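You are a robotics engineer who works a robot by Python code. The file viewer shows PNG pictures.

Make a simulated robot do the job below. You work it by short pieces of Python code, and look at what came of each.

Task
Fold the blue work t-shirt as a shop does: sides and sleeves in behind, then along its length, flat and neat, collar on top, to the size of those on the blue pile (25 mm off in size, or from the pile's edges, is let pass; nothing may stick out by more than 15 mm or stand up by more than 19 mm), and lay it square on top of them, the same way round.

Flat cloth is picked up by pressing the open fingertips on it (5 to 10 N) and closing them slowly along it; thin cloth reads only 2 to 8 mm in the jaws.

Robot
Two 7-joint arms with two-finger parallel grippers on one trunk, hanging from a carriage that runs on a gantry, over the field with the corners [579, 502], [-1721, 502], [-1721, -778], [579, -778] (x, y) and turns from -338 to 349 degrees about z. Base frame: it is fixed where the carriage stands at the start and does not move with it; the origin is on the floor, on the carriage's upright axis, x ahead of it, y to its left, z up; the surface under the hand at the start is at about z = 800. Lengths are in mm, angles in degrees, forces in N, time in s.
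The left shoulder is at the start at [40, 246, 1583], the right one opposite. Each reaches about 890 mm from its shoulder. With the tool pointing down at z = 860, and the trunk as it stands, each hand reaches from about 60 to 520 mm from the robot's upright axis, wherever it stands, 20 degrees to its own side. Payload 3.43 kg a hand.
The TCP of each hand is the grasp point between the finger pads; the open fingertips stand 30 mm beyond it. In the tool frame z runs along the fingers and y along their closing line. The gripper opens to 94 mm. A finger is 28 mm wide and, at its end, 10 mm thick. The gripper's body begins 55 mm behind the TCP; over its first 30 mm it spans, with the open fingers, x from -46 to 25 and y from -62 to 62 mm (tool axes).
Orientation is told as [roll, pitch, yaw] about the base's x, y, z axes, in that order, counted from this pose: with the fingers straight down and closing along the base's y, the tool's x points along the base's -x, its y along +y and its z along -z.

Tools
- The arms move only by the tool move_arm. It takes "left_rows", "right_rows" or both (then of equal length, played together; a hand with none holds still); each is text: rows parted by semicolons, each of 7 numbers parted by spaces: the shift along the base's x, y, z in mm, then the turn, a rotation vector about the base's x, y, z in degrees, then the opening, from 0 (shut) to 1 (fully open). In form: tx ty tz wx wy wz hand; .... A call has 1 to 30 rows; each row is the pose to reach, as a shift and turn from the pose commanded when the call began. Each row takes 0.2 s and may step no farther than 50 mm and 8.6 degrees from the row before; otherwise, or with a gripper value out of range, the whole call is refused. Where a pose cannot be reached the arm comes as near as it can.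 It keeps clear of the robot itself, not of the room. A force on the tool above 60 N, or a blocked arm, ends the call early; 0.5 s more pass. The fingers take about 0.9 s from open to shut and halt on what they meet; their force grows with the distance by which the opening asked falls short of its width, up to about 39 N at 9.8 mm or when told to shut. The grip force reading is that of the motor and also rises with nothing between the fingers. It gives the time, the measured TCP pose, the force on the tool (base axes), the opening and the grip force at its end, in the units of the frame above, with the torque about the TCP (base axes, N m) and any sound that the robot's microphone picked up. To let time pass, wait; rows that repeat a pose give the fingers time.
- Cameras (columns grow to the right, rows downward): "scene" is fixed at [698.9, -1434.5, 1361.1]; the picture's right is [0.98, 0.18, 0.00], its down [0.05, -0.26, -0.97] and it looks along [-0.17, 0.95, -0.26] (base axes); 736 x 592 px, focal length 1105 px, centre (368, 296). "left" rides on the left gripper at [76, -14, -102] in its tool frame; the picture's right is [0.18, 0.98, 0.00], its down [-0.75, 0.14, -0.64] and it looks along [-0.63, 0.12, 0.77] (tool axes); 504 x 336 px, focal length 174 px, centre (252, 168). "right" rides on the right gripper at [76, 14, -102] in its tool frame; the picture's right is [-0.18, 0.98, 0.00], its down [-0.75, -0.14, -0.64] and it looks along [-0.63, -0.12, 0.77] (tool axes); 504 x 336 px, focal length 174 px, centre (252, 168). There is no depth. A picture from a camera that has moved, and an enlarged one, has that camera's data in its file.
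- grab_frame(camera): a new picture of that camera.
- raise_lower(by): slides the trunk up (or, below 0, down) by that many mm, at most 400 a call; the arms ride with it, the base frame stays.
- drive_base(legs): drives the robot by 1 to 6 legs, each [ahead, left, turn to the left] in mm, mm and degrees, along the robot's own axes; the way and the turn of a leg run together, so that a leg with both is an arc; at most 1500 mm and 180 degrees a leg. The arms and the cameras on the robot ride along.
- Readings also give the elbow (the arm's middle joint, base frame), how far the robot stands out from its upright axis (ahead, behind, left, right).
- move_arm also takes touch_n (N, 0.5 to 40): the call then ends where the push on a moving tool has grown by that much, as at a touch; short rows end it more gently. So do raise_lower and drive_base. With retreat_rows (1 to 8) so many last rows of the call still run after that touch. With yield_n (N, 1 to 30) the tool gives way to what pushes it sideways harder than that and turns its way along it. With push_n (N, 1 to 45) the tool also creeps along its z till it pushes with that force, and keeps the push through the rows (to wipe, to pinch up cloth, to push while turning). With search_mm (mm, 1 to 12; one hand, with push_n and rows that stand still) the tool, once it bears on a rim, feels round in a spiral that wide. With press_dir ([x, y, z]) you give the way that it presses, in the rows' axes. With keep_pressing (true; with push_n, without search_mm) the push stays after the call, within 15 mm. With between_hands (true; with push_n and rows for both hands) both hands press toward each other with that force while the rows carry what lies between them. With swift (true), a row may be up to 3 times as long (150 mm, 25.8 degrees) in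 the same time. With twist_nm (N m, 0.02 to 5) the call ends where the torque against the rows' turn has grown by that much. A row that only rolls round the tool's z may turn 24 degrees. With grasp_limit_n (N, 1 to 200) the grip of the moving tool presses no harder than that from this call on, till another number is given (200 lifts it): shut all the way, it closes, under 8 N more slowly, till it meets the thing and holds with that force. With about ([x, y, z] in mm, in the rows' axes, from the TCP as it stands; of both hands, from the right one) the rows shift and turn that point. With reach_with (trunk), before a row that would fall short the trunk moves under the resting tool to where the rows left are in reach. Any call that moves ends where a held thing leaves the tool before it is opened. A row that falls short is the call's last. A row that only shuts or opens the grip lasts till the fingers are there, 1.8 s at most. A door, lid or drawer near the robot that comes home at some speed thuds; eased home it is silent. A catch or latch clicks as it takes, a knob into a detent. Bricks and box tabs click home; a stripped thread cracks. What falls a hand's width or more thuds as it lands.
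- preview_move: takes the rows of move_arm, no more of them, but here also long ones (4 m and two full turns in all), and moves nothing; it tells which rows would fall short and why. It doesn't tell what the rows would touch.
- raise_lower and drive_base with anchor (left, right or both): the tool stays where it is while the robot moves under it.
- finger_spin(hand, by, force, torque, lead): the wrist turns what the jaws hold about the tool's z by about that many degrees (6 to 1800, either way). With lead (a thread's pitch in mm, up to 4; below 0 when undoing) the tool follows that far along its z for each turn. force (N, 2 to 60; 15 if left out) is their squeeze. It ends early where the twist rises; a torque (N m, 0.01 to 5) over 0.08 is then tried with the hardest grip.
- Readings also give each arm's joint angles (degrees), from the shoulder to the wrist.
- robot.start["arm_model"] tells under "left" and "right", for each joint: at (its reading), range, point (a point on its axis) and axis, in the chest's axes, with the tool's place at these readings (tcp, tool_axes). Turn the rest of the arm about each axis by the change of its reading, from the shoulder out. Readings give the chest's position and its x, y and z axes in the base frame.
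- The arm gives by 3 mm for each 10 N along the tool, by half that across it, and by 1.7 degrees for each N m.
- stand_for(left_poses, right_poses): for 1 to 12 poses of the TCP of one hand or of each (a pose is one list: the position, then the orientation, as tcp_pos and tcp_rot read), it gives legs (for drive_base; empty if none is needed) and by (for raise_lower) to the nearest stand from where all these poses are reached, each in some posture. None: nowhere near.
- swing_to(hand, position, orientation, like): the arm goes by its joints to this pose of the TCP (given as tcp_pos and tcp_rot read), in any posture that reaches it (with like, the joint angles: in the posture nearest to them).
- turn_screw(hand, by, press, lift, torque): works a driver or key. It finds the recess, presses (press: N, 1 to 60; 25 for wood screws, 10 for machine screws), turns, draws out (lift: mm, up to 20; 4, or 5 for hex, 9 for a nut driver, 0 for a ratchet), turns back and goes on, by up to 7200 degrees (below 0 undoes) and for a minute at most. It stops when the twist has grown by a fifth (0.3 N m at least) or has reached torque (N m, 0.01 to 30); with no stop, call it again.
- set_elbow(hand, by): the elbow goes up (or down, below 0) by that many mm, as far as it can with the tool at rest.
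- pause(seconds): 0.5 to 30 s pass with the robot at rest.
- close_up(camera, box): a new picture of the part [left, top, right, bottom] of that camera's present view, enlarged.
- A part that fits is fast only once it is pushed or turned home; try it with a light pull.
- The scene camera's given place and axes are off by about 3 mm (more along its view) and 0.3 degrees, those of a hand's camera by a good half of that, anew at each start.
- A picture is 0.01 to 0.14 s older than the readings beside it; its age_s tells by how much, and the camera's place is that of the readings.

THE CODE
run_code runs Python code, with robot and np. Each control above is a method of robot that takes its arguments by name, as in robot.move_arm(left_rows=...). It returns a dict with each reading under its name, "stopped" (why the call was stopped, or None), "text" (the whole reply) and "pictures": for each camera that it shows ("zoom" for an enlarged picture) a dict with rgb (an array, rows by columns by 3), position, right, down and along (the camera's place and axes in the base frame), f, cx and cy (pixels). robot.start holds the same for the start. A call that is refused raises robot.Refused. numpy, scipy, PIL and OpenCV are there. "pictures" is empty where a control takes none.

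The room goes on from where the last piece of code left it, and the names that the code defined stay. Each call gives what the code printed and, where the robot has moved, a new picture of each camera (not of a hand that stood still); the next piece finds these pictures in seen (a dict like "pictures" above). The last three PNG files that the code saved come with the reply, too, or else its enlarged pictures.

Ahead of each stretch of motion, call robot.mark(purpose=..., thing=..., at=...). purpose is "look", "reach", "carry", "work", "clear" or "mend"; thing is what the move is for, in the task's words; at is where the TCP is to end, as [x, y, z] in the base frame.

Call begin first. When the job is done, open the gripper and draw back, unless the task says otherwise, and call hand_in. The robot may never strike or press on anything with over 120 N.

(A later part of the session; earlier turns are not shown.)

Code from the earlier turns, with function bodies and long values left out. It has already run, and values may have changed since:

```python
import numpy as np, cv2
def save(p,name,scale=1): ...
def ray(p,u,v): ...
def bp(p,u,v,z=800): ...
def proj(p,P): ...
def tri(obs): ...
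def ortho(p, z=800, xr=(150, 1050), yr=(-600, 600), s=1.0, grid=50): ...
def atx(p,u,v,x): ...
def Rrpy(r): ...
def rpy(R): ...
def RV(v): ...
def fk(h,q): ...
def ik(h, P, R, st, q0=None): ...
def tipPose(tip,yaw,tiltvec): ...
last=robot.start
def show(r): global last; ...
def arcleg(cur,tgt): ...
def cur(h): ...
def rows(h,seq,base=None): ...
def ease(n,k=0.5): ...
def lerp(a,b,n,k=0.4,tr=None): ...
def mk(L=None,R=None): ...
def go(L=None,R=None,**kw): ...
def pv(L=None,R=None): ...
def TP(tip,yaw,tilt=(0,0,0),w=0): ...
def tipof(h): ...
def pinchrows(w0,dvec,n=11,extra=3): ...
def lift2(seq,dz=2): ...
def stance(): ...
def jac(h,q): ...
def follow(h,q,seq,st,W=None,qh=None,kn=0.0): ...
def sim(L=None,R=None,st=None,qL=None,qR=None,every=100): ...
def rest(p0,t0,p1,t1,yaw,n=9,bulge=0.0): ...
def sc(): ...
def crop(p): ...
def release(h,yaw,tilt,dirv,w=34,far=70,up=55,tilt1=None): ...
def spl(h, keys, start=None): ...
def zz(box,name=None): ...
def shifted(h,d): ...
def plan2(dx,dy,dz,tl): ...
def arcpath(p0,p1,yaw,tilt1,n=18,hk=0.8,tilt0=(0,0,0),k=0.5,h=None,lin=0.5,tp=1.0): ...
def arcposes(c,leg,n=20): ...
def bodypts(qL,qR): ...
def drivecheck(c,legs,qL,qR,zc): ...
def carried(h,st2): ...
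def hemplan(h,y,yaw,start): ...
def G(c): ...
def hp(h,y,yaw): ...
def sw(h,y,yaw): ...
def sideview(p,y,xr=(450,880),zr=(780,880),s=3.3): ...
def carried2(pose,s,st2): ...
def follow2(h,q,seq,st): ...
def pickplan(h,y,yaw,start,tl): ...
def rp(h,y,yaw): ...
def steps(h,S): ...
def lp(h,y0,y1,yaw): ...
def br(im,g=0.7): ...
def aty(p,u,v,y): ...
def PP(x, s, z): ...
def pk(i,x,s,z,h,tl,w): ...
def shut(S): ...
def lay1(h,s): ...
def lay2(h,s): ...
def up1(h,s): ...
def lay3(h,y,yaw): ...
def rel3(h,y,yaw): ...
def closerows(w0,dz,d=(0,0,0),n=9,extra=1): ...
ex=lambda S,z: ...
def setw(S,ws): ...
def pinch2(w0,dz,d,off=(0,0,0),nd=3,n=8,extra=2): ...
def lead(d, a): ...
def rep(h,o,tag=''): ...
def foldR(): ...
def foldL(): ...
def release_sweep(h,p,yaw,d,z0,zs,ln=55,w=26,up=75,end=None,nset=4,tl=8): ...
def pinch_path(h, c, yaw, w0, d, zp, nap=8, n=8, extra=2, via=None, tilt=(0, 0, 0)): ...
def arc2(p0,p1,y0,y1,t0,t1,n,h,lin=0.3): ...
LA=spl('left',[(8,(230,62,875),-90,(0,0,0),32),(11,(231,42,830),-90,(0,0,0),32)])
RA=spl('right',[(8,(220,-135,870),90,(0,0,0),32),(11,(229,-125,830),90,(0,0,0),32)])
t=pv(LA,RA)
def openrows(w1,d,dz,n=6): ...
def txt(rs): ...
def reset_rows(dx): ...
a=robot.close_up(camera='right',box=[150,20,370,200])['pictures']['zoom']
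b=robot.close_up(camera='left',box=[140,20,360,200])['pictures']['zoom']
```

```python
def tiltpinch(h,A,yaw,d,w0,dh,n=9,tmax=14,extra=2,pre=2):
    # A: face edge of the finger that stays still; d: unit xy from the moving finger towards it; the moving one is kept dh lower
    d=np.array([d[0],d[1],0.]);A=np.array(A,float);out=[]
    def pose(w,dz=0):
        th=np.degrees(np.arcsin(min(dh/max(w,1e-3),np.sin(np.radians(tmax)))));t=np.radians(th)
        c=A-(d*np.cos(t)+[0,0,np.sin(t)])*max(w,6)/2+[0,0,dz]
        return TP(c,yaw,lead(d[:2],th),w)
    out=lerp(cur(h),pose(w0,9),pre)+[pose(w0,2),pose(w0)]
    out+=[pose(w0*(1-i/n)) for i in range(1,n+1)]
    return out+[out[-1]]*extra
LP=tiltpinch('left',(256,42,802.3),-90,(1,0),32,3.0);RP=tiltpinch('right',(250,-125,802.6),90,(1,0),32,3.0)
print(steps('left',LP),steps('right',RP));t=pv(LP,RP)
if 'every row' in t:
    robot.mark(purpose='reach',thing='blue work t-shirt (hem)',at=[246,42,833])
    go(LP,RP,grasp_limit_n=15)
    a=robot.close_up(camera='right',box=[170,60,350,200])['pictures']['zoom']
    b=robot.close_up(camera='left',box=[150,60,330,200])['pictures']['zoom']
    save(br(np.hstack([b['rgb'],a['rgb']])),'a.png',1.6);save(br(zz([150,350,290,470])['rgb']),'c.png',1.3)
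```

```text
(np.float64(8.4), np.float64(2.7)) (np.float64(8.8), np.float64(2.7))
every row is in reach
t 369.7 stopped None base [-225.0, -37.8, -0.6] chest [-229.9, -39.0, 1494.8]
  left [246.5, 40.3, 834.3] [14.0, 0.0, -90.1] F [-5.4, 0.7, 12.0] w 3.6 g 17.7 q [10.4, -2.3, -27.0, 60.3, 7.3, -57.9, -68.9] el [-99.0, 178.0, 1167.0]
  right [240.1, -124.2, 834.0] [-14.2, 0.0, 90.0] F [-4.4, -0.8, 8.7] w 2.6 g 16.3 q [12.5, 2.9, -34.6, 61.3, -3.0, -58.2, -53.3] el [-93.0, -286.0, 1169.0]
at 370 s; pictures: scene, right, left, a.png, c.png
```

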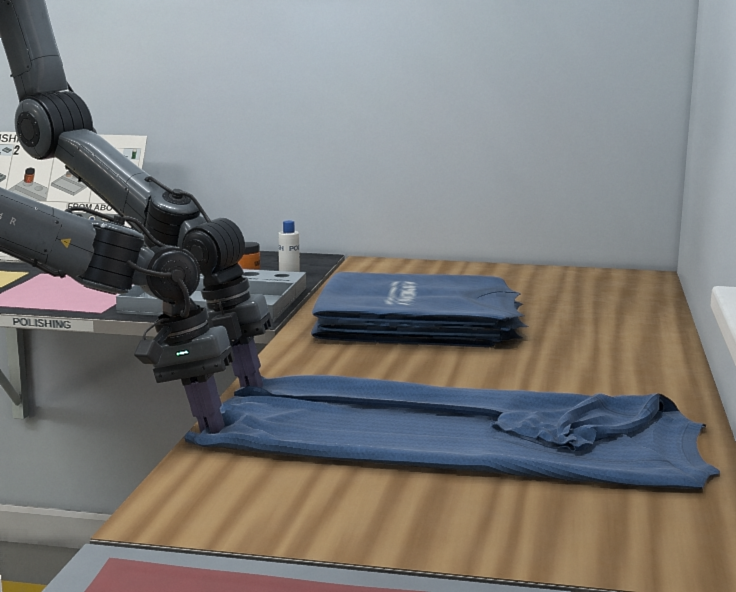

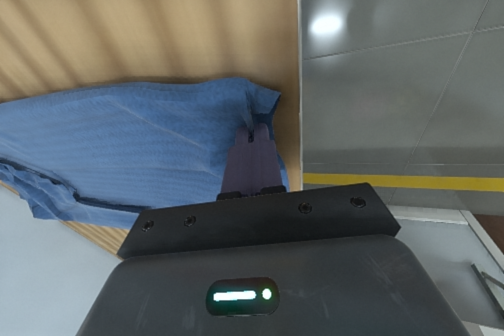

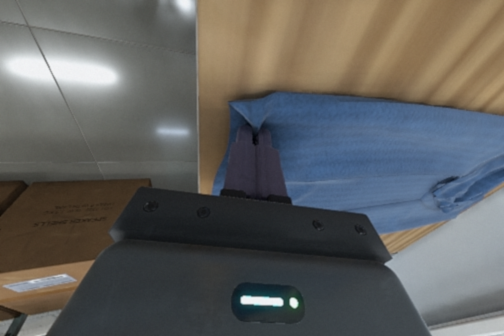

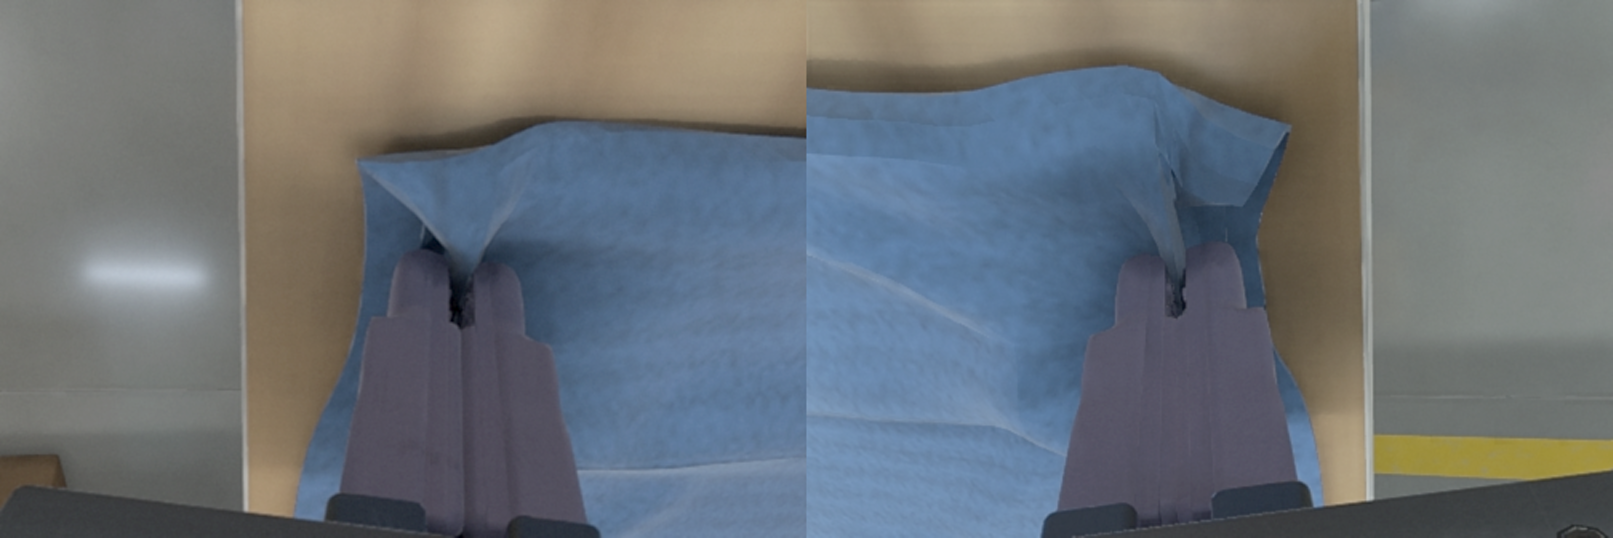

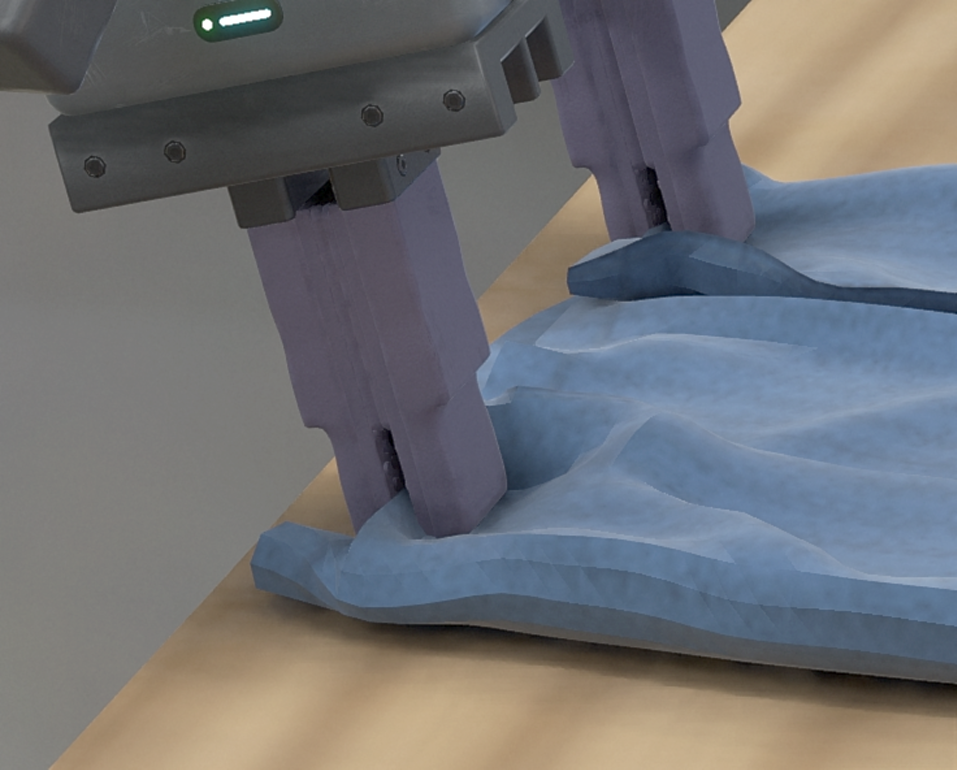

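```python
LA=spl('left',[(2,(253,41,810),-90,(0,-12,0),20),(4,(252,42,816),-90,(0,-8,0),28),(7,(262,42,830),-90,(0,0,0),44)])
RA=spl('right',[(2,(247,-124,810),90,(0,-12,0),20),(4,(246,-125,816),90,(0,-8,0),28),(7,(257,-125,830),90,(0,0,0),44)])
LA=setw(LA,[16,20,24]);RA=setw(RA,[16,20,24])
robot.mark(purpose='mend',thing='blue work t-shirt (hem)',at=[262,42,860])
go(LA,RA)
a=robot.close_up(camera='right',box=[150,20,370,200])['pictures']['zoom'];b=robot.close_up(camera='left',box=[140,20,360,200])['pictures']['zoom']
save(br(np.hstack([ortho(b,806,(190,320),(-30,120),5,grid=10),ortho(a,806,(190,320),(-200,-50),5,grid=10)])),'o.png');save(br(zz([150,350,290,470])['rgb']),'c.png',1.3)
```

```text
t 371.6 stopped None base [-225.0, -37.8, -0.6] chest [-230.1, -39.1, 1494.7]
  left [261.3, 43.7, 856.4] [0.1, 0.1, -90.2] F [-0.1, 0.1, 1.7] w 44.2 g 0.0 q [18.5, -6.4, -18.5, 52.8, 0.5, -72.2, -70.6] el [-53.0, 158.0, 1186.0]
  right [256.6, -126.4, 856.8] [0.1, 0.1, 90.0] F [-0.9, -1.8, 0.4] w 44.0 g 0.1 q [20.0, -3.5, -22.1, 52.3, -13.5, -71.8, -55.8] el [-49.0, -254.0, 1187.9]
at 372 s; pictures: scene, right, left, o.png, c.png
```

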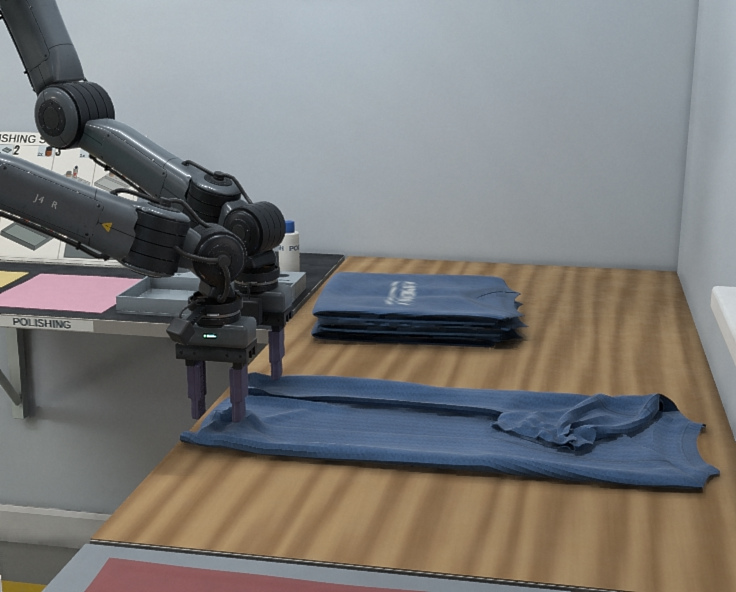

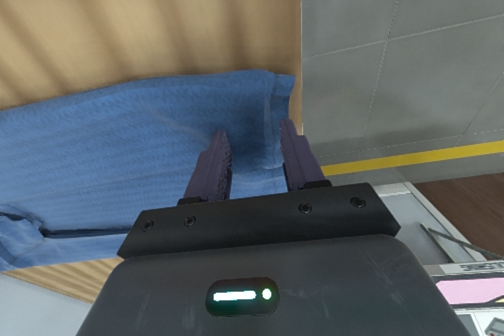

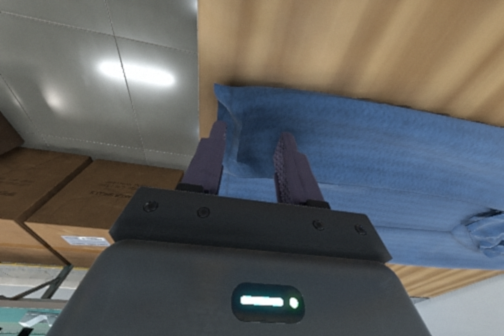

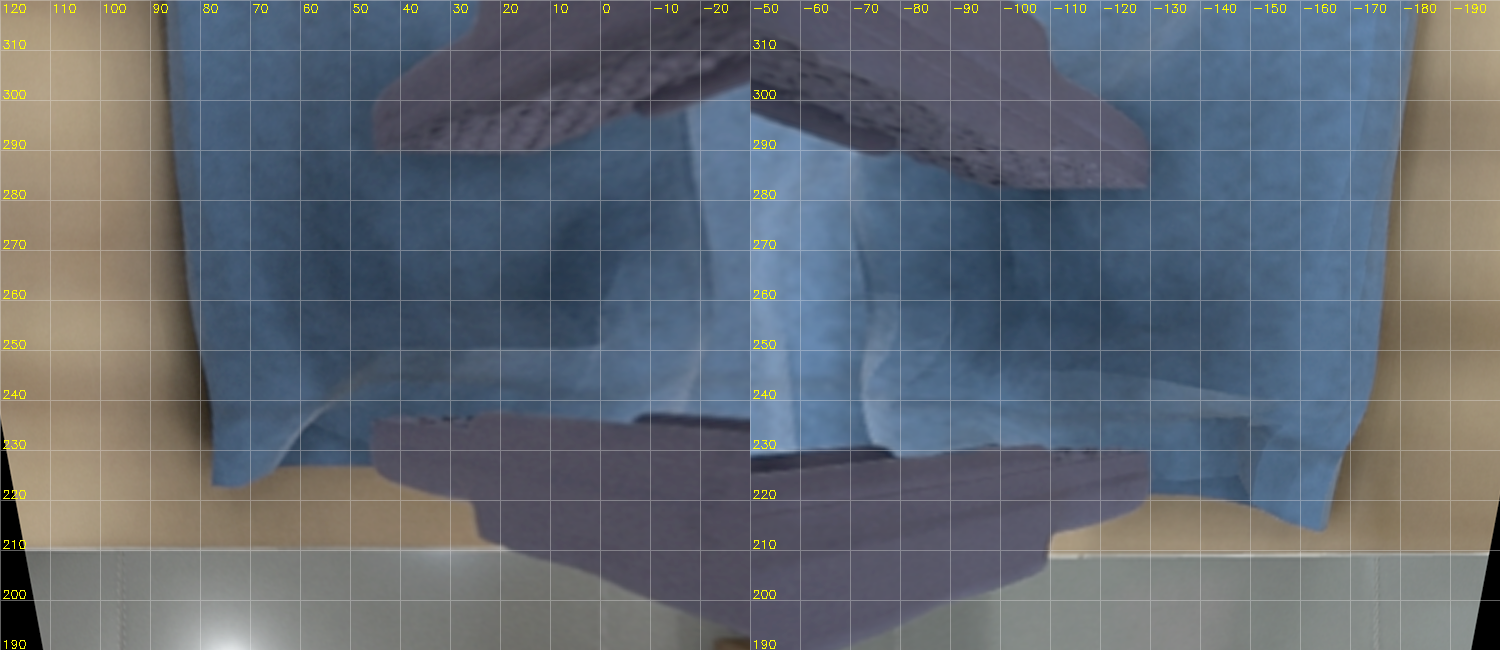

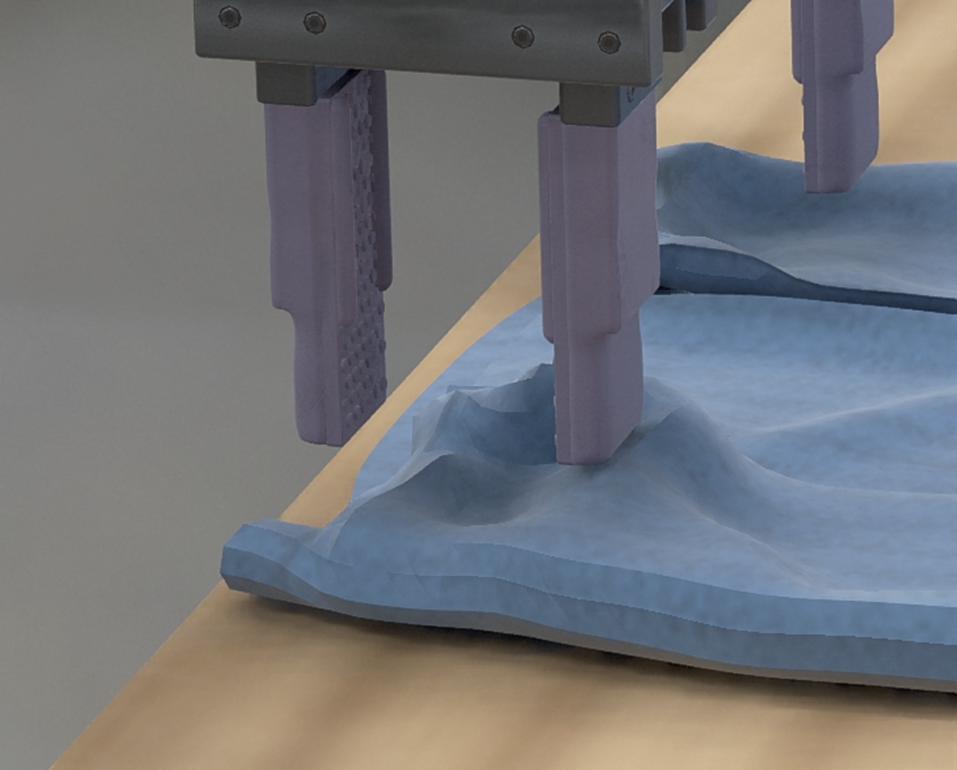

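```python
robot.mark(purpose='reach',thing='blue work t-shirt (hem)',at=[294,43,834])
r=show(robot.move_arm(left_rows=pinch2(44.2,-24.6,(1,0,0),(14,-1,0),n=11),right_rows=pinch2(44,-25,(1,0,0),(13,1,0),n=11),grasp_limit_n=20))
a=robot.close_up(camera='right',box=[170,60,350,200])['pictures']['zoom']
b=robot.close_up(camera='left',box=[150,60,330,200])['pictures']['zoom']
save(br(np.hstack([b['rgb'],a['rgb']])),'a.png',1.6);save(br(zz([160,350,300,470])['rgb']),'c.png',1.3)
```

```text
t 375.3 stopped None base [-225.0, -37.8, -0.6] chest [-229.9, -39.1, 1494.8]
  left [295.1, 41.0, 834.4] [-0.2, 0.3, -89.8] F [-5.4, 0.9, 12.5] w 4.4 g 19.7 q [31.8, -9.8, -16.2, 27.6, -0.5, -61.0, -70.0] el [13.0, 139.0, 1228.0]
  right [289.9, -124.3, 834.4] [0.2, -0.2, 90.2] F [-5.9, -1.2, 11.8] w 8.8 g 17.0 q [32.4, -7.6, -21.5, 27.9, -11.3, -60.4, -58.8] el [12.0, -231.0, 1228.0]
at 375 s; pictures: scene, right, left, a.png, c.png
```

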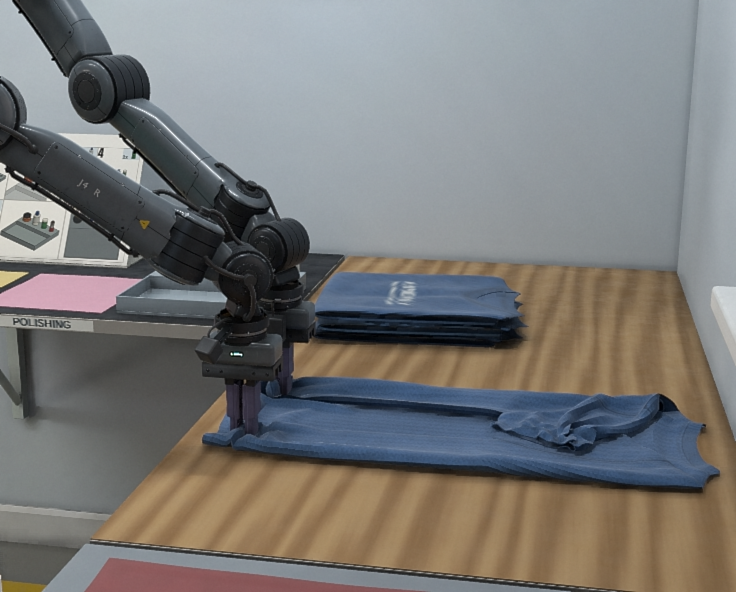

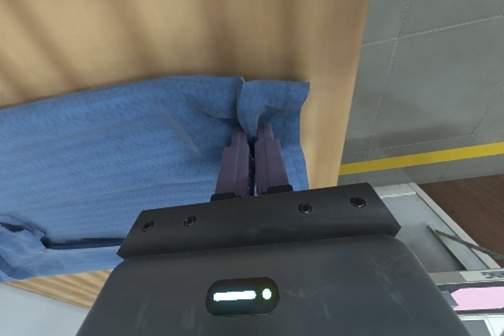

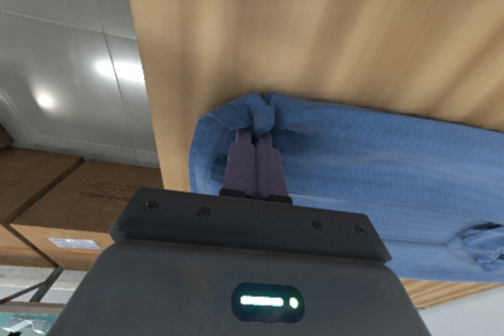

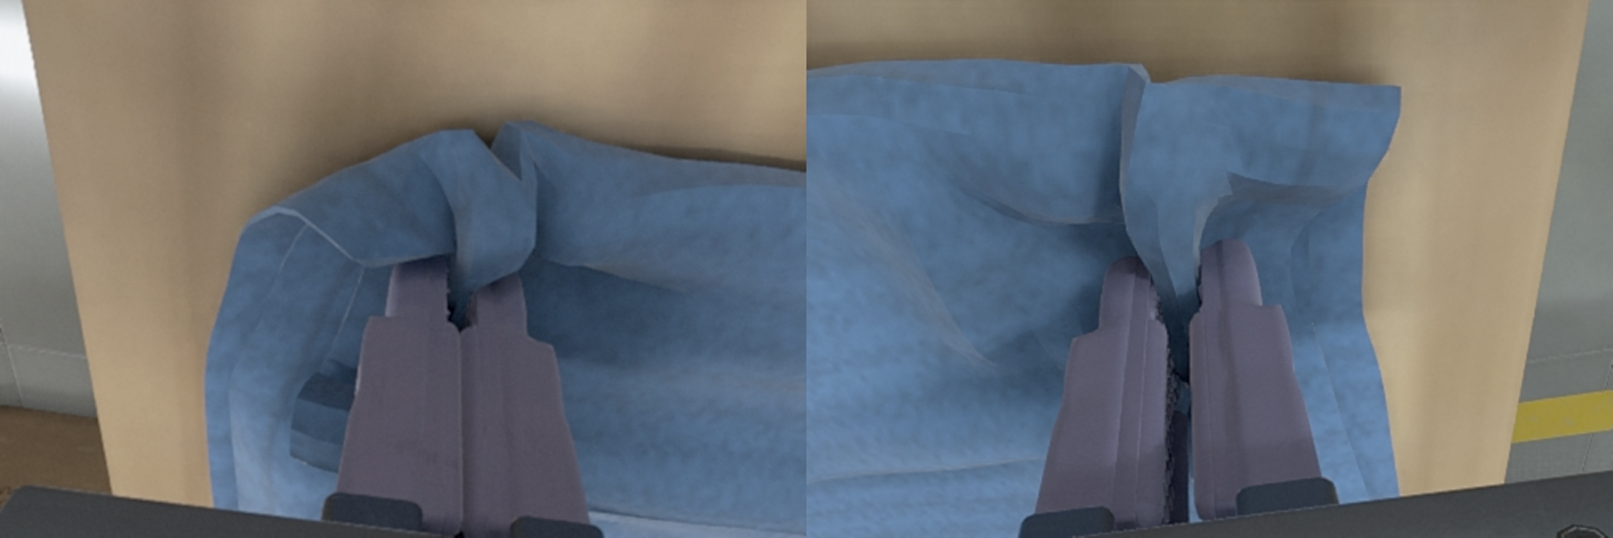

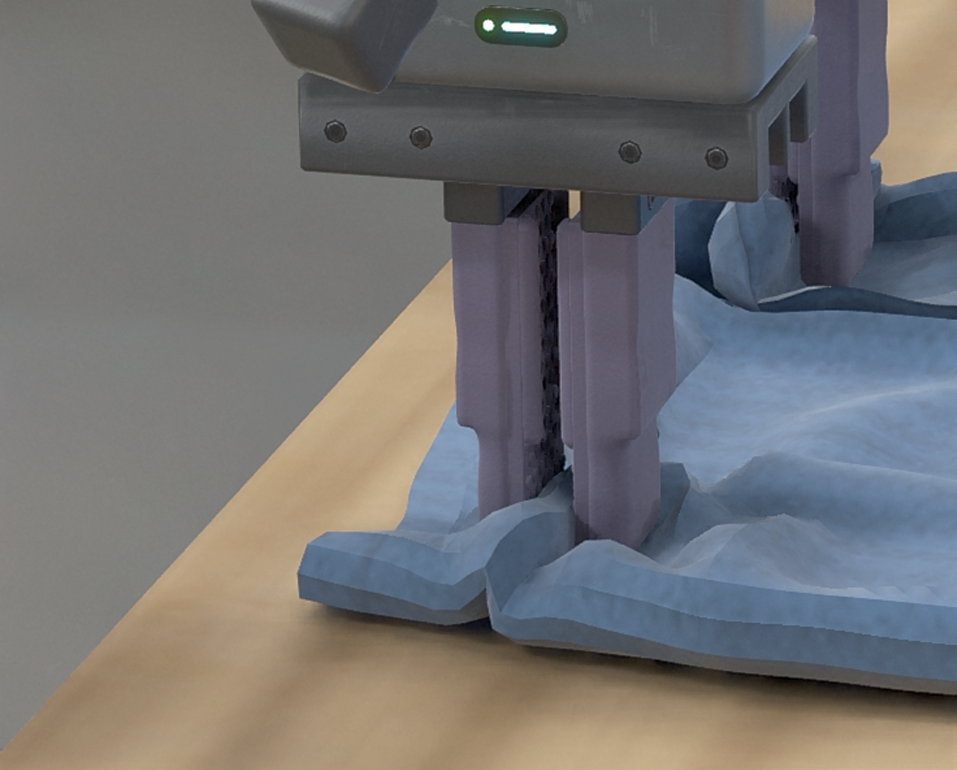

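```python
A=shut(spl('left',[(2,(290,42,814),-90,(0,-2,0),0),(8,(214,43,816),-90,(0,-10,0),0)]))
B=spl('left',[(3,(208,43,819),-90,(0,-12,0),30),(5,(200,43,826),-90,(0,-16,0),36),(11,(150,43,850),-90,(0,-42,0),56)],start=A[-1]);LS=A+setw(B,[30,30,30])
A=shut(spl('right',[(2,(285,-124,814),90,(0,-2,0),0),(8,(212,-124,816),90,(0,-10,0),0)]))
B=spl('right',[(3,(206,-124,819),90,(0,-12,0),34),(5,(198,-124,826),90,(0,-16,0),40),(11,(148,-124,850),90,(0,-42,0),56)],start=A[-1]);RS=A+setw(B,[34,34,34])
print(steps('left',LS),steps('right',RS));t=pv(LS,RS);sim(LS,RS)
if 'every row' in t:
    robot.mark(purpose='work',thing='blue work t-shirt (draw the hem over the table edge)',at=[130,43,872])
    go(LS,RS)
    save(br(zz([90,340,290,500])['rgb']),'c.png',2)
    a=G('right');b=G('left');save(br(np.hstack([b['rgb'],a['rgb']])),'a.png',1.7)
```

```text
(np.float64(19.9), np.float64(4.3)) (np.float64(19.1), np.float64(4.3))
every row is in reach
left end q [ -9.  14. -53.  86.  40. -35. -69.] margin [ 57.  14.  94.  33.  44.  49. 102.] max x elbow/J5/J6 [ -5. 224. 290.] elbow end [-221.  265. 1161.] min elbow z 1156.0
right end q [  1.  21. -70.  86.  43. -42. -55.] margin [ 67.  17.  77.  33.  41.  50. 115.] max x elbow/J5/J6 [ -3. 226. 285.] elbow end [-174. -379. 1168.] min elbow z 1160.0
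t 380.5 stopped None base [-225.0, -37.8, -0.6] chest [-229.8, -39.0, 1495.1]
  left [129.3, 44.9, 870.1] [42.3, 0.1, -90.2] F [0.3, 0.8, 0.6] w 56.2 g 0.0 q [-10.1, 13.3, -51.0, 85.8, 39.5, -33.4, -70.1] el [-226.0, 261.0, 1162.0]
  right [126.7, -123.9, 868.8] [-42.2, -0.1, 89.7] F [-0.9, 0.4, -0.3] w 56.4 g 0.0 q [-0.4, 19.5, -66.8, 84.7, 43.3, -40.0, -57.3] el [-183.0, -372.0, 1166.0]
at 380 s; pictures: scene, right, left, c.png, a.png
```

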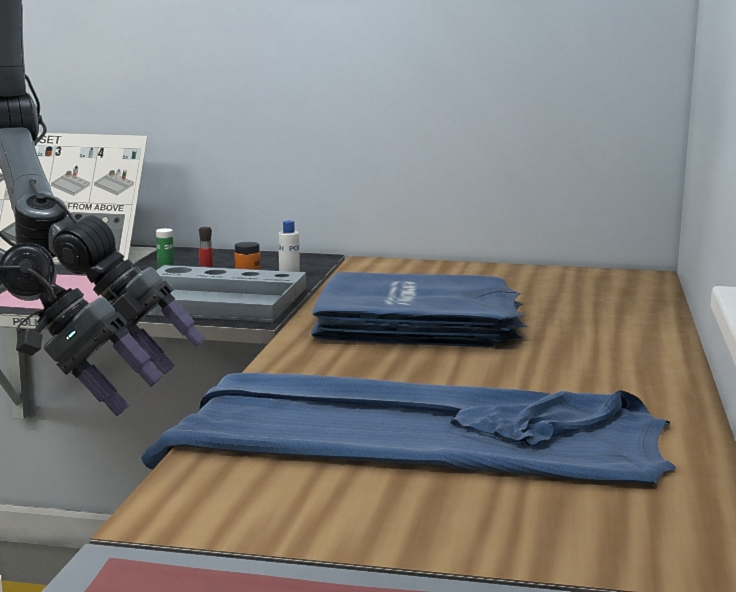

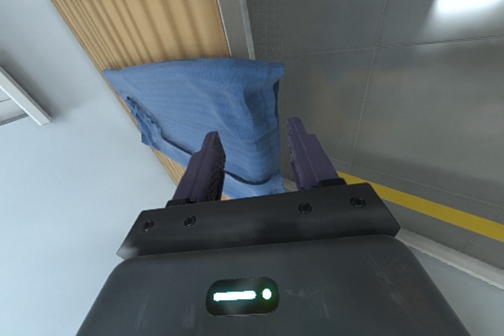

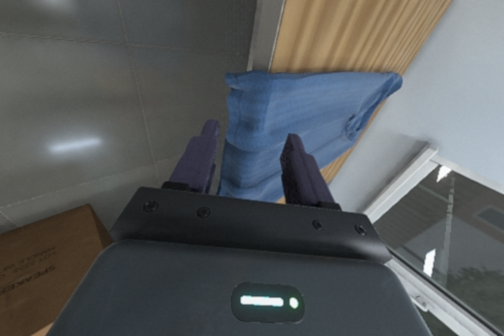

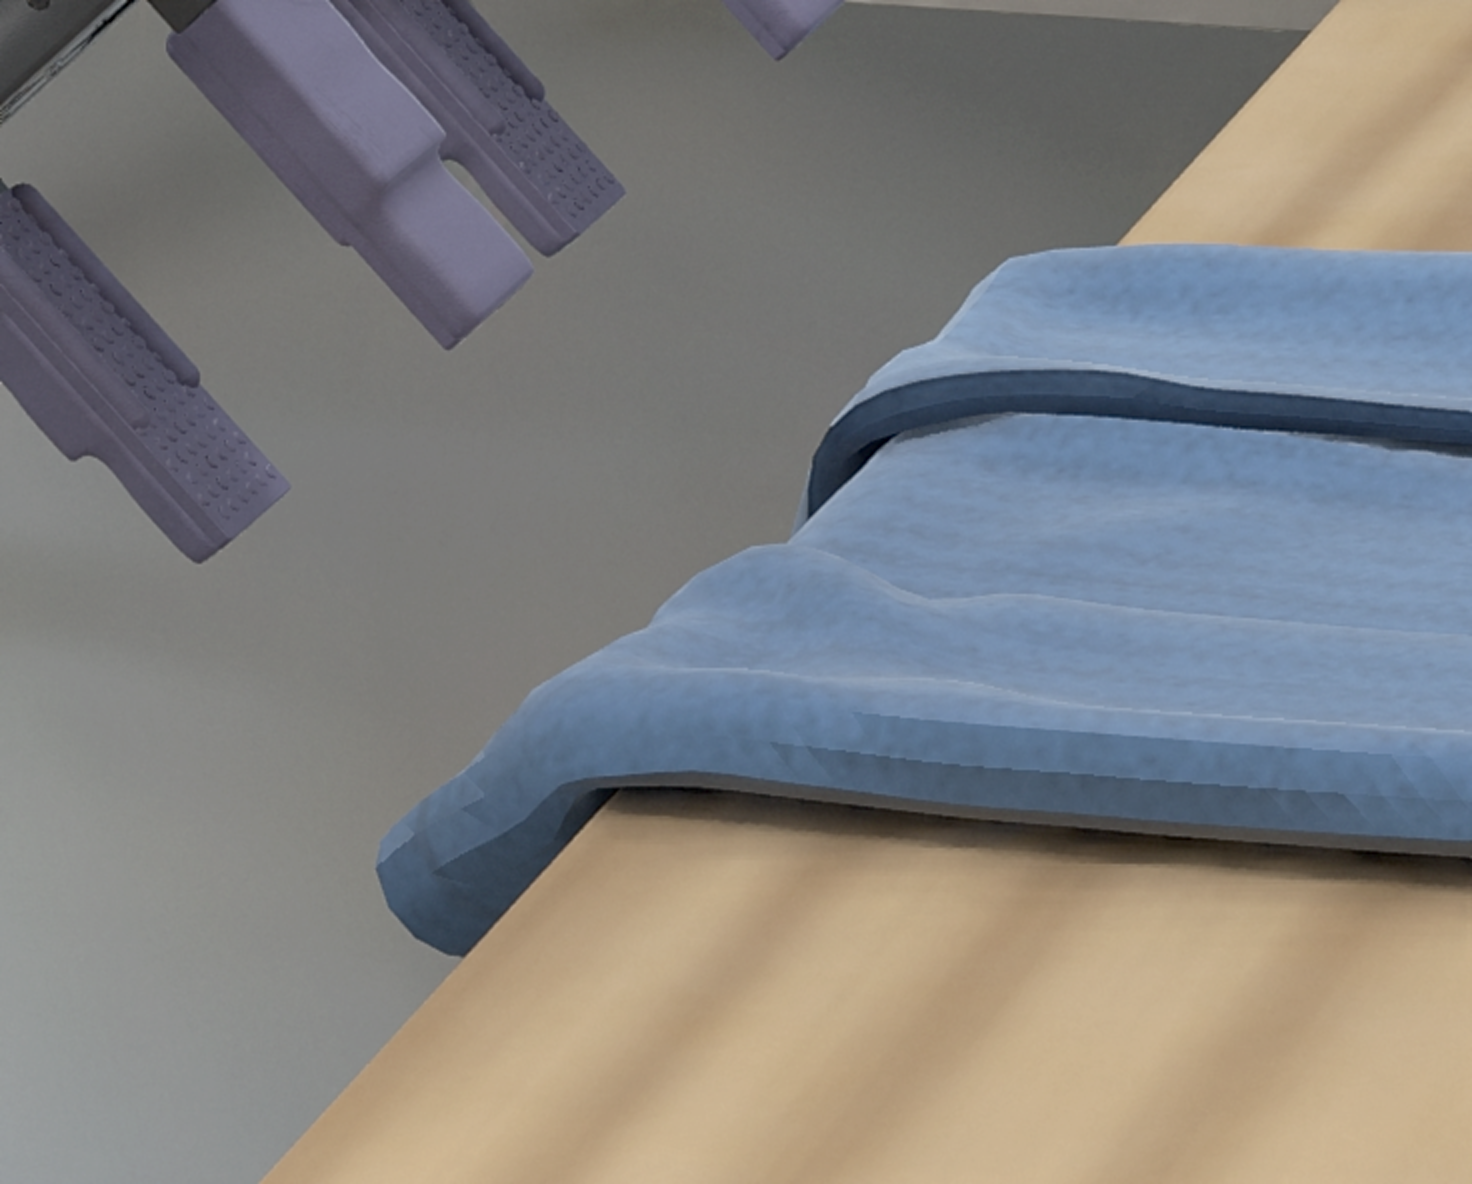

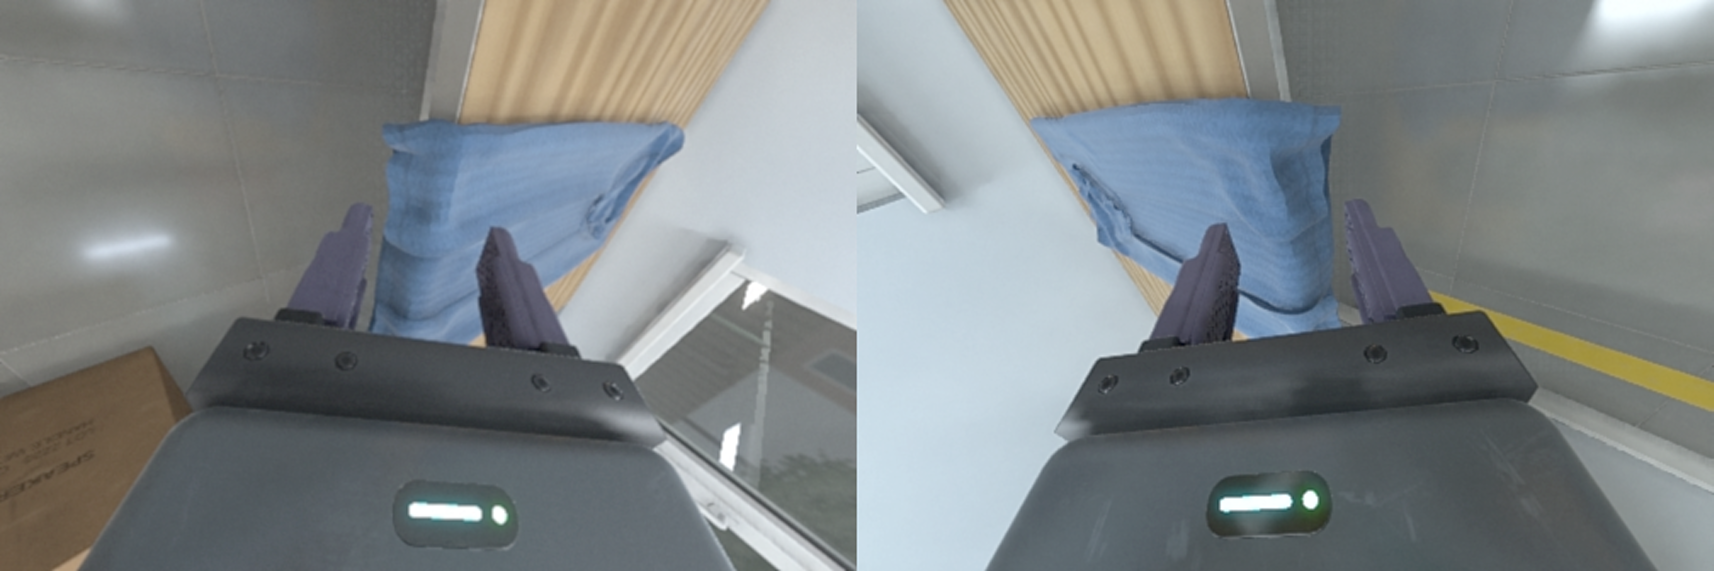

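```python
za=robot.close_up(camera='right',box=[200,40,310,215])['pictures']['zoom'];zb=robot.close_up(camera='left',box=[200,50,310,215])['pictures']['zoom']
save(br(np.hstack([zb['rgb'],za['rgb']])),'a.png',2)
pr=G('right');pl=G('left');ps=G('scene')
print('R corner',tri([(pr,284,63),(ps,141,458)]))
print('R corner from left',[ (proj(pl,X)).round() for X in ([178,-172,785],[185,-165,765])])
for nm,p,pts,y in (('right',pr,[(277,90),(277,110),(278,135),(279,160)],None),('left',pl,[(226,78),(229,95),(227,115),(226,140),(221,175)],None)):
    for u,v in pts: print(nm,u,v,[atx(p,u,v,x) for x in (180,190,200)])
print('table front lower edge',atx(pr,255,40,208.5),atx(pl,250,60,208.5))
```

```text
R corner (array([ 159.92703654, -163.37698217,  776.30445767]), [array([-2.3,  2.2]), array([-1.6,  1.4])])
R corner from left [array([221., 216.]), array([219., 205.])]
right 277 90 [array([ 180., -134.,  761.]), array([ 190., -129.,  748.]), array([ 200., -124.,  735.])]
right 277 110 [array([ 180., -111.,  765.]), array([ 190., -104.,  752.]), array([200., -98., 740.])]
right 278 135 [array([180., -77., 769.]), array([190., -68., 756.]), array([200., -59., 744.])]
right 279 160 [array([180., -36., 773.]), array([190., -24., 761.]), array([200., -12., 748.])]
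left 226 78 [array([180.,  69., 763.]), array([190.,  65., 750.]), array([200.,  61., 736.])]
left 229 95 [array([180.,  53., 771.]), array([190.,  48., 759.]), array([200.,  43., 746.])]
left 227 115 [array([180.,  28., 771.]), array([190.,  21., 758.]), array([200.,  14., 746.])]
left 226 140 [array([180.,  -7., 774.]), array([190., -17., 761.]), array([200., -26., 749.])]
left 221 175 [array([180., -76., 770.]), array([190., -91., 757.]), array([ 200., -106.,  745.])]
table front lower edge [ 208. -185.  755.] [208.  89. 767.]
at 380 s; pictures: none, as the robot has not moved
```

```python
zc=zz([90,340,290,500])
print([aty(zc,u/2,v/2,-12) for u,v in [(1000,372),(900,375),(850,408),(815,460),(805,510),(795,535)]])
print([aty(zc,u/2,v/2,y) for u,v,y in [(378,868,-163),(465,955,-140),(465,955,-120),(420,938,-150),(612,790,-180)]])
for zc_,tl in [(1365,-80),(1365,-90),(1335,-90),(1335,-100)]:
    st=stance();st[3]=zc_
    print(zc_,tl)
    for h,y,yaw in (('left',42,-90),('right',-122,90)):
        c0=carried(h,st);S=lerp(c0,TP((185,y,770),yaw,(0,tl,0)),12)
        S+=spl(h,[(4,(180,y,810),yaw,(0,tl+15,0),0),(10,(130,y,840),yaw,(0,-50,0),0)],start=S[-1])
        q=rep(h,follow2(h,last[h+'_joint angles'],S,st),'')
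```

```text
[array([232., -12., 824.]), array([212., -12., 822.]), array([202., -12., 814.]), array([194., -12., 803.]), array([192., -12., 792.]), array([189., -12., 787.])]
[array([ 163., -163.,  779.]), array([ 169., -140.,  753.]), array([ 161., -120.,  743.]), array([ 164., -150.,  760.]), array([ 214., -180.,  805.])]
1365 -80
    left err 0.0 marg [50. 29. 90. 35. 26. 81. 84.] elbow max x -213 max y 284 min x -260 min z 1026 wrist max x -2 end q [-16.  17. -56. 109.  57. -34. -88.]
    right err 0.0 marg [63. 32. 72. 37. 15. 73. 92.] elbow max x -177 max y -308 min x -200 min z 1026 wrist max x -5 end q [ -3.  24. -73. 107.  67. -42. -80.]
1365 -90
    left err 0.0 marg [51. 20. 88. 35. 20. 80. 85.] elbow max x -194 max y 287 min x -256 min z 1025 wrist max x -4 end q [-15.  18. -57. 109.  58. -35. -87.]
    right err 0.0 marg [65. 20. 70. 31.  8. 72. 93.] elbow max x -168 max y -238 min x -193 min z 1025 wrist max x -6 end q [ -1.  24. -74. 107.  68. -43. -79.]
1335 -90
    left err 0.0 marg [50. 26. 88. 30. 20. 78. 78.] elbow max x -210 max y 287 min x -261 min z 996 wrist max x -4 end q [-16.  17. -57. 114.  61. -37. -94.]
    right err 0.0 marg [64. 28. 70. 32.  8. 71. 85.] elbow max x -176 max y -288 min x -198 min z 995 wrist max x -6 end q [ -2.  24. -73. 112.  72. -44. -87.]
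1335 -100
    left err 0.0 marg [53. 13. 83. 30. 13. 67. 80.] elbow max x -178 max y 297 min x -244 min z 995 wrist max x -5 end q [-13.  19. -61. 114.  64. -39. -92.]
    right err 0.0 marg [66. 10. 67. 21.  2. 67. 86.] elbow max x -158 max y -190 min x -186 min z 995 wrist max x -7 end q [  0.  25. -76. 112.  73. -45. -86.]
at 380 s; pictures: 508_zoom.png
```

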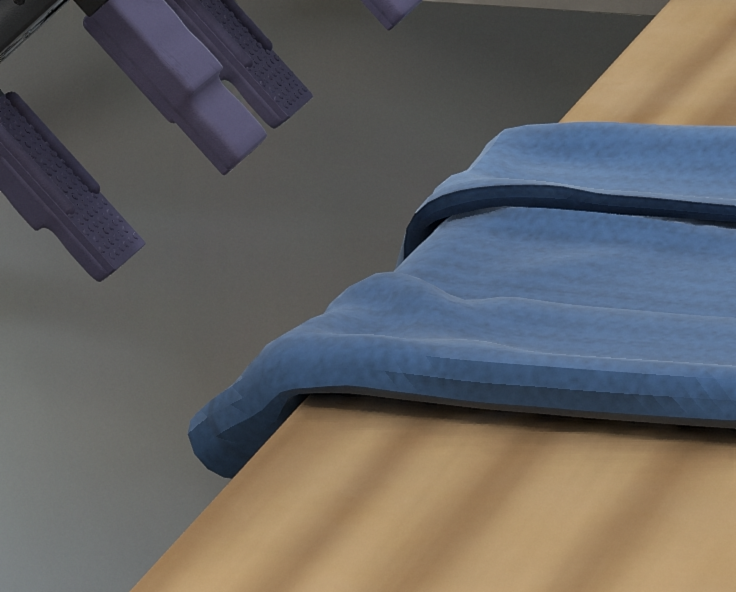

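```python
robot.mark(purpose='reach',thing='blue work t-shirt (hem)',at=[110,42,788])
show(robot.raise_lower(by=-120,anchor='both'))
def lowtip(h,p,yaw,tl,w):
    # pose that puts the lower finger's face edge at p
    t=np.radians(-tl);c=np.array(p,float)+np.array([np.cos(t),0,np.sin(t)])*w/2
    return (c,yaw,(0,tl,0),w)
LA=spl('left',[(5,(138,42,812),-90,(0,-66,0),74),(9,*lowtip('left',(140,42,742),-90,-84,88))])
RA=spl('right',[(5,(134,-122,812),90,(0,-66,0),74),(9,*lowtip('right',(136,-122,742),90,-84,88))])
print(steps('left',LA),steps('right',RA));t=pv(LA,RA);sim(LA,RA)
if 'every row' in t:
    go(LA,RA)
    pr2=G('right');pl2=G('left');save(br(np.hstack([pl2['rgb'],pr2['rgb']])),'a.png',1.7);save(br(zz([70,340,290,520])['rgb']),'c.png',1.6)
```

```text
t 382.9 stopped None base [-225.0, -37.8, -0.6] chest [-229.8, -39.0, 1375.8]
  left [129.7, 44.1, 870.3] [42.3, 0.1, -90.2] F [0.1, -0.6, 1.4] w 56.2 g 0.0 q [-11.8, 16.3, -53.2, 109.2, 54.6, -47.3, -89.1] el [-236.0, 278.0, 1047.0]
  right [127.4, -123.5, 869.7] [-42.2, -0.1, 89.7] F [-2.5, -0.1, -2.1] w 56.4 g 0.1 q [0.9, 24.1, -69.6, 108.1, 61.0, -54.2, -77.6] el [-177.0, -398.0, 1055.1]
(np.float64(11.0), np.float64(4.7)) (np.float64(11.2), np.float64(4.8))
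every row is in reach
left end q [-10.   5. -58.  61.  64.  19. -59.] margin [52. 28. 87. 37. 20. 76. 86.] max x elbow/J5/J6 [-233.  -93.  -15.] elbow end [-233.  211. 1039.] min elbow z 1039.0
right end q [ -2.   8. -77.  55.  76.   5. -49.] margin [64. 31. 68. 38.  8. 68. 96.] max x elbow/J5/J6 [-185.  -95.  -18.] elbow end [-198. -300. 1036.] min elbow z 1036.0
t 385.2 stopped None base [-225.0, -37.8, -0.6] chest [-229.7, -39.1, 1375.6]
  left [115.3, 42.9, 788.9] [84.0, 0.0, -90.3] F [-0.2, 1.0, 3.7] w 88.0 g 0.0 q [-10.7, 5.4, -57.4, 61.6, 63.3, 18.8, -59.2] el [-234.0, 213.0, 1039.0]
  right [110.4, -122.4, 788.2] [-83.9, 0.2, 89.8] F [-1.8, 0.9, -0.9] w 88.4 g 0.1 q [-5.4, 7.0, -69.7, 57.6, 71.9, 10.4, -52.6] el [-214.0, -298.0, 1036.0]
at 385 s; pictures: scene, right, left, a.png, c.png
```

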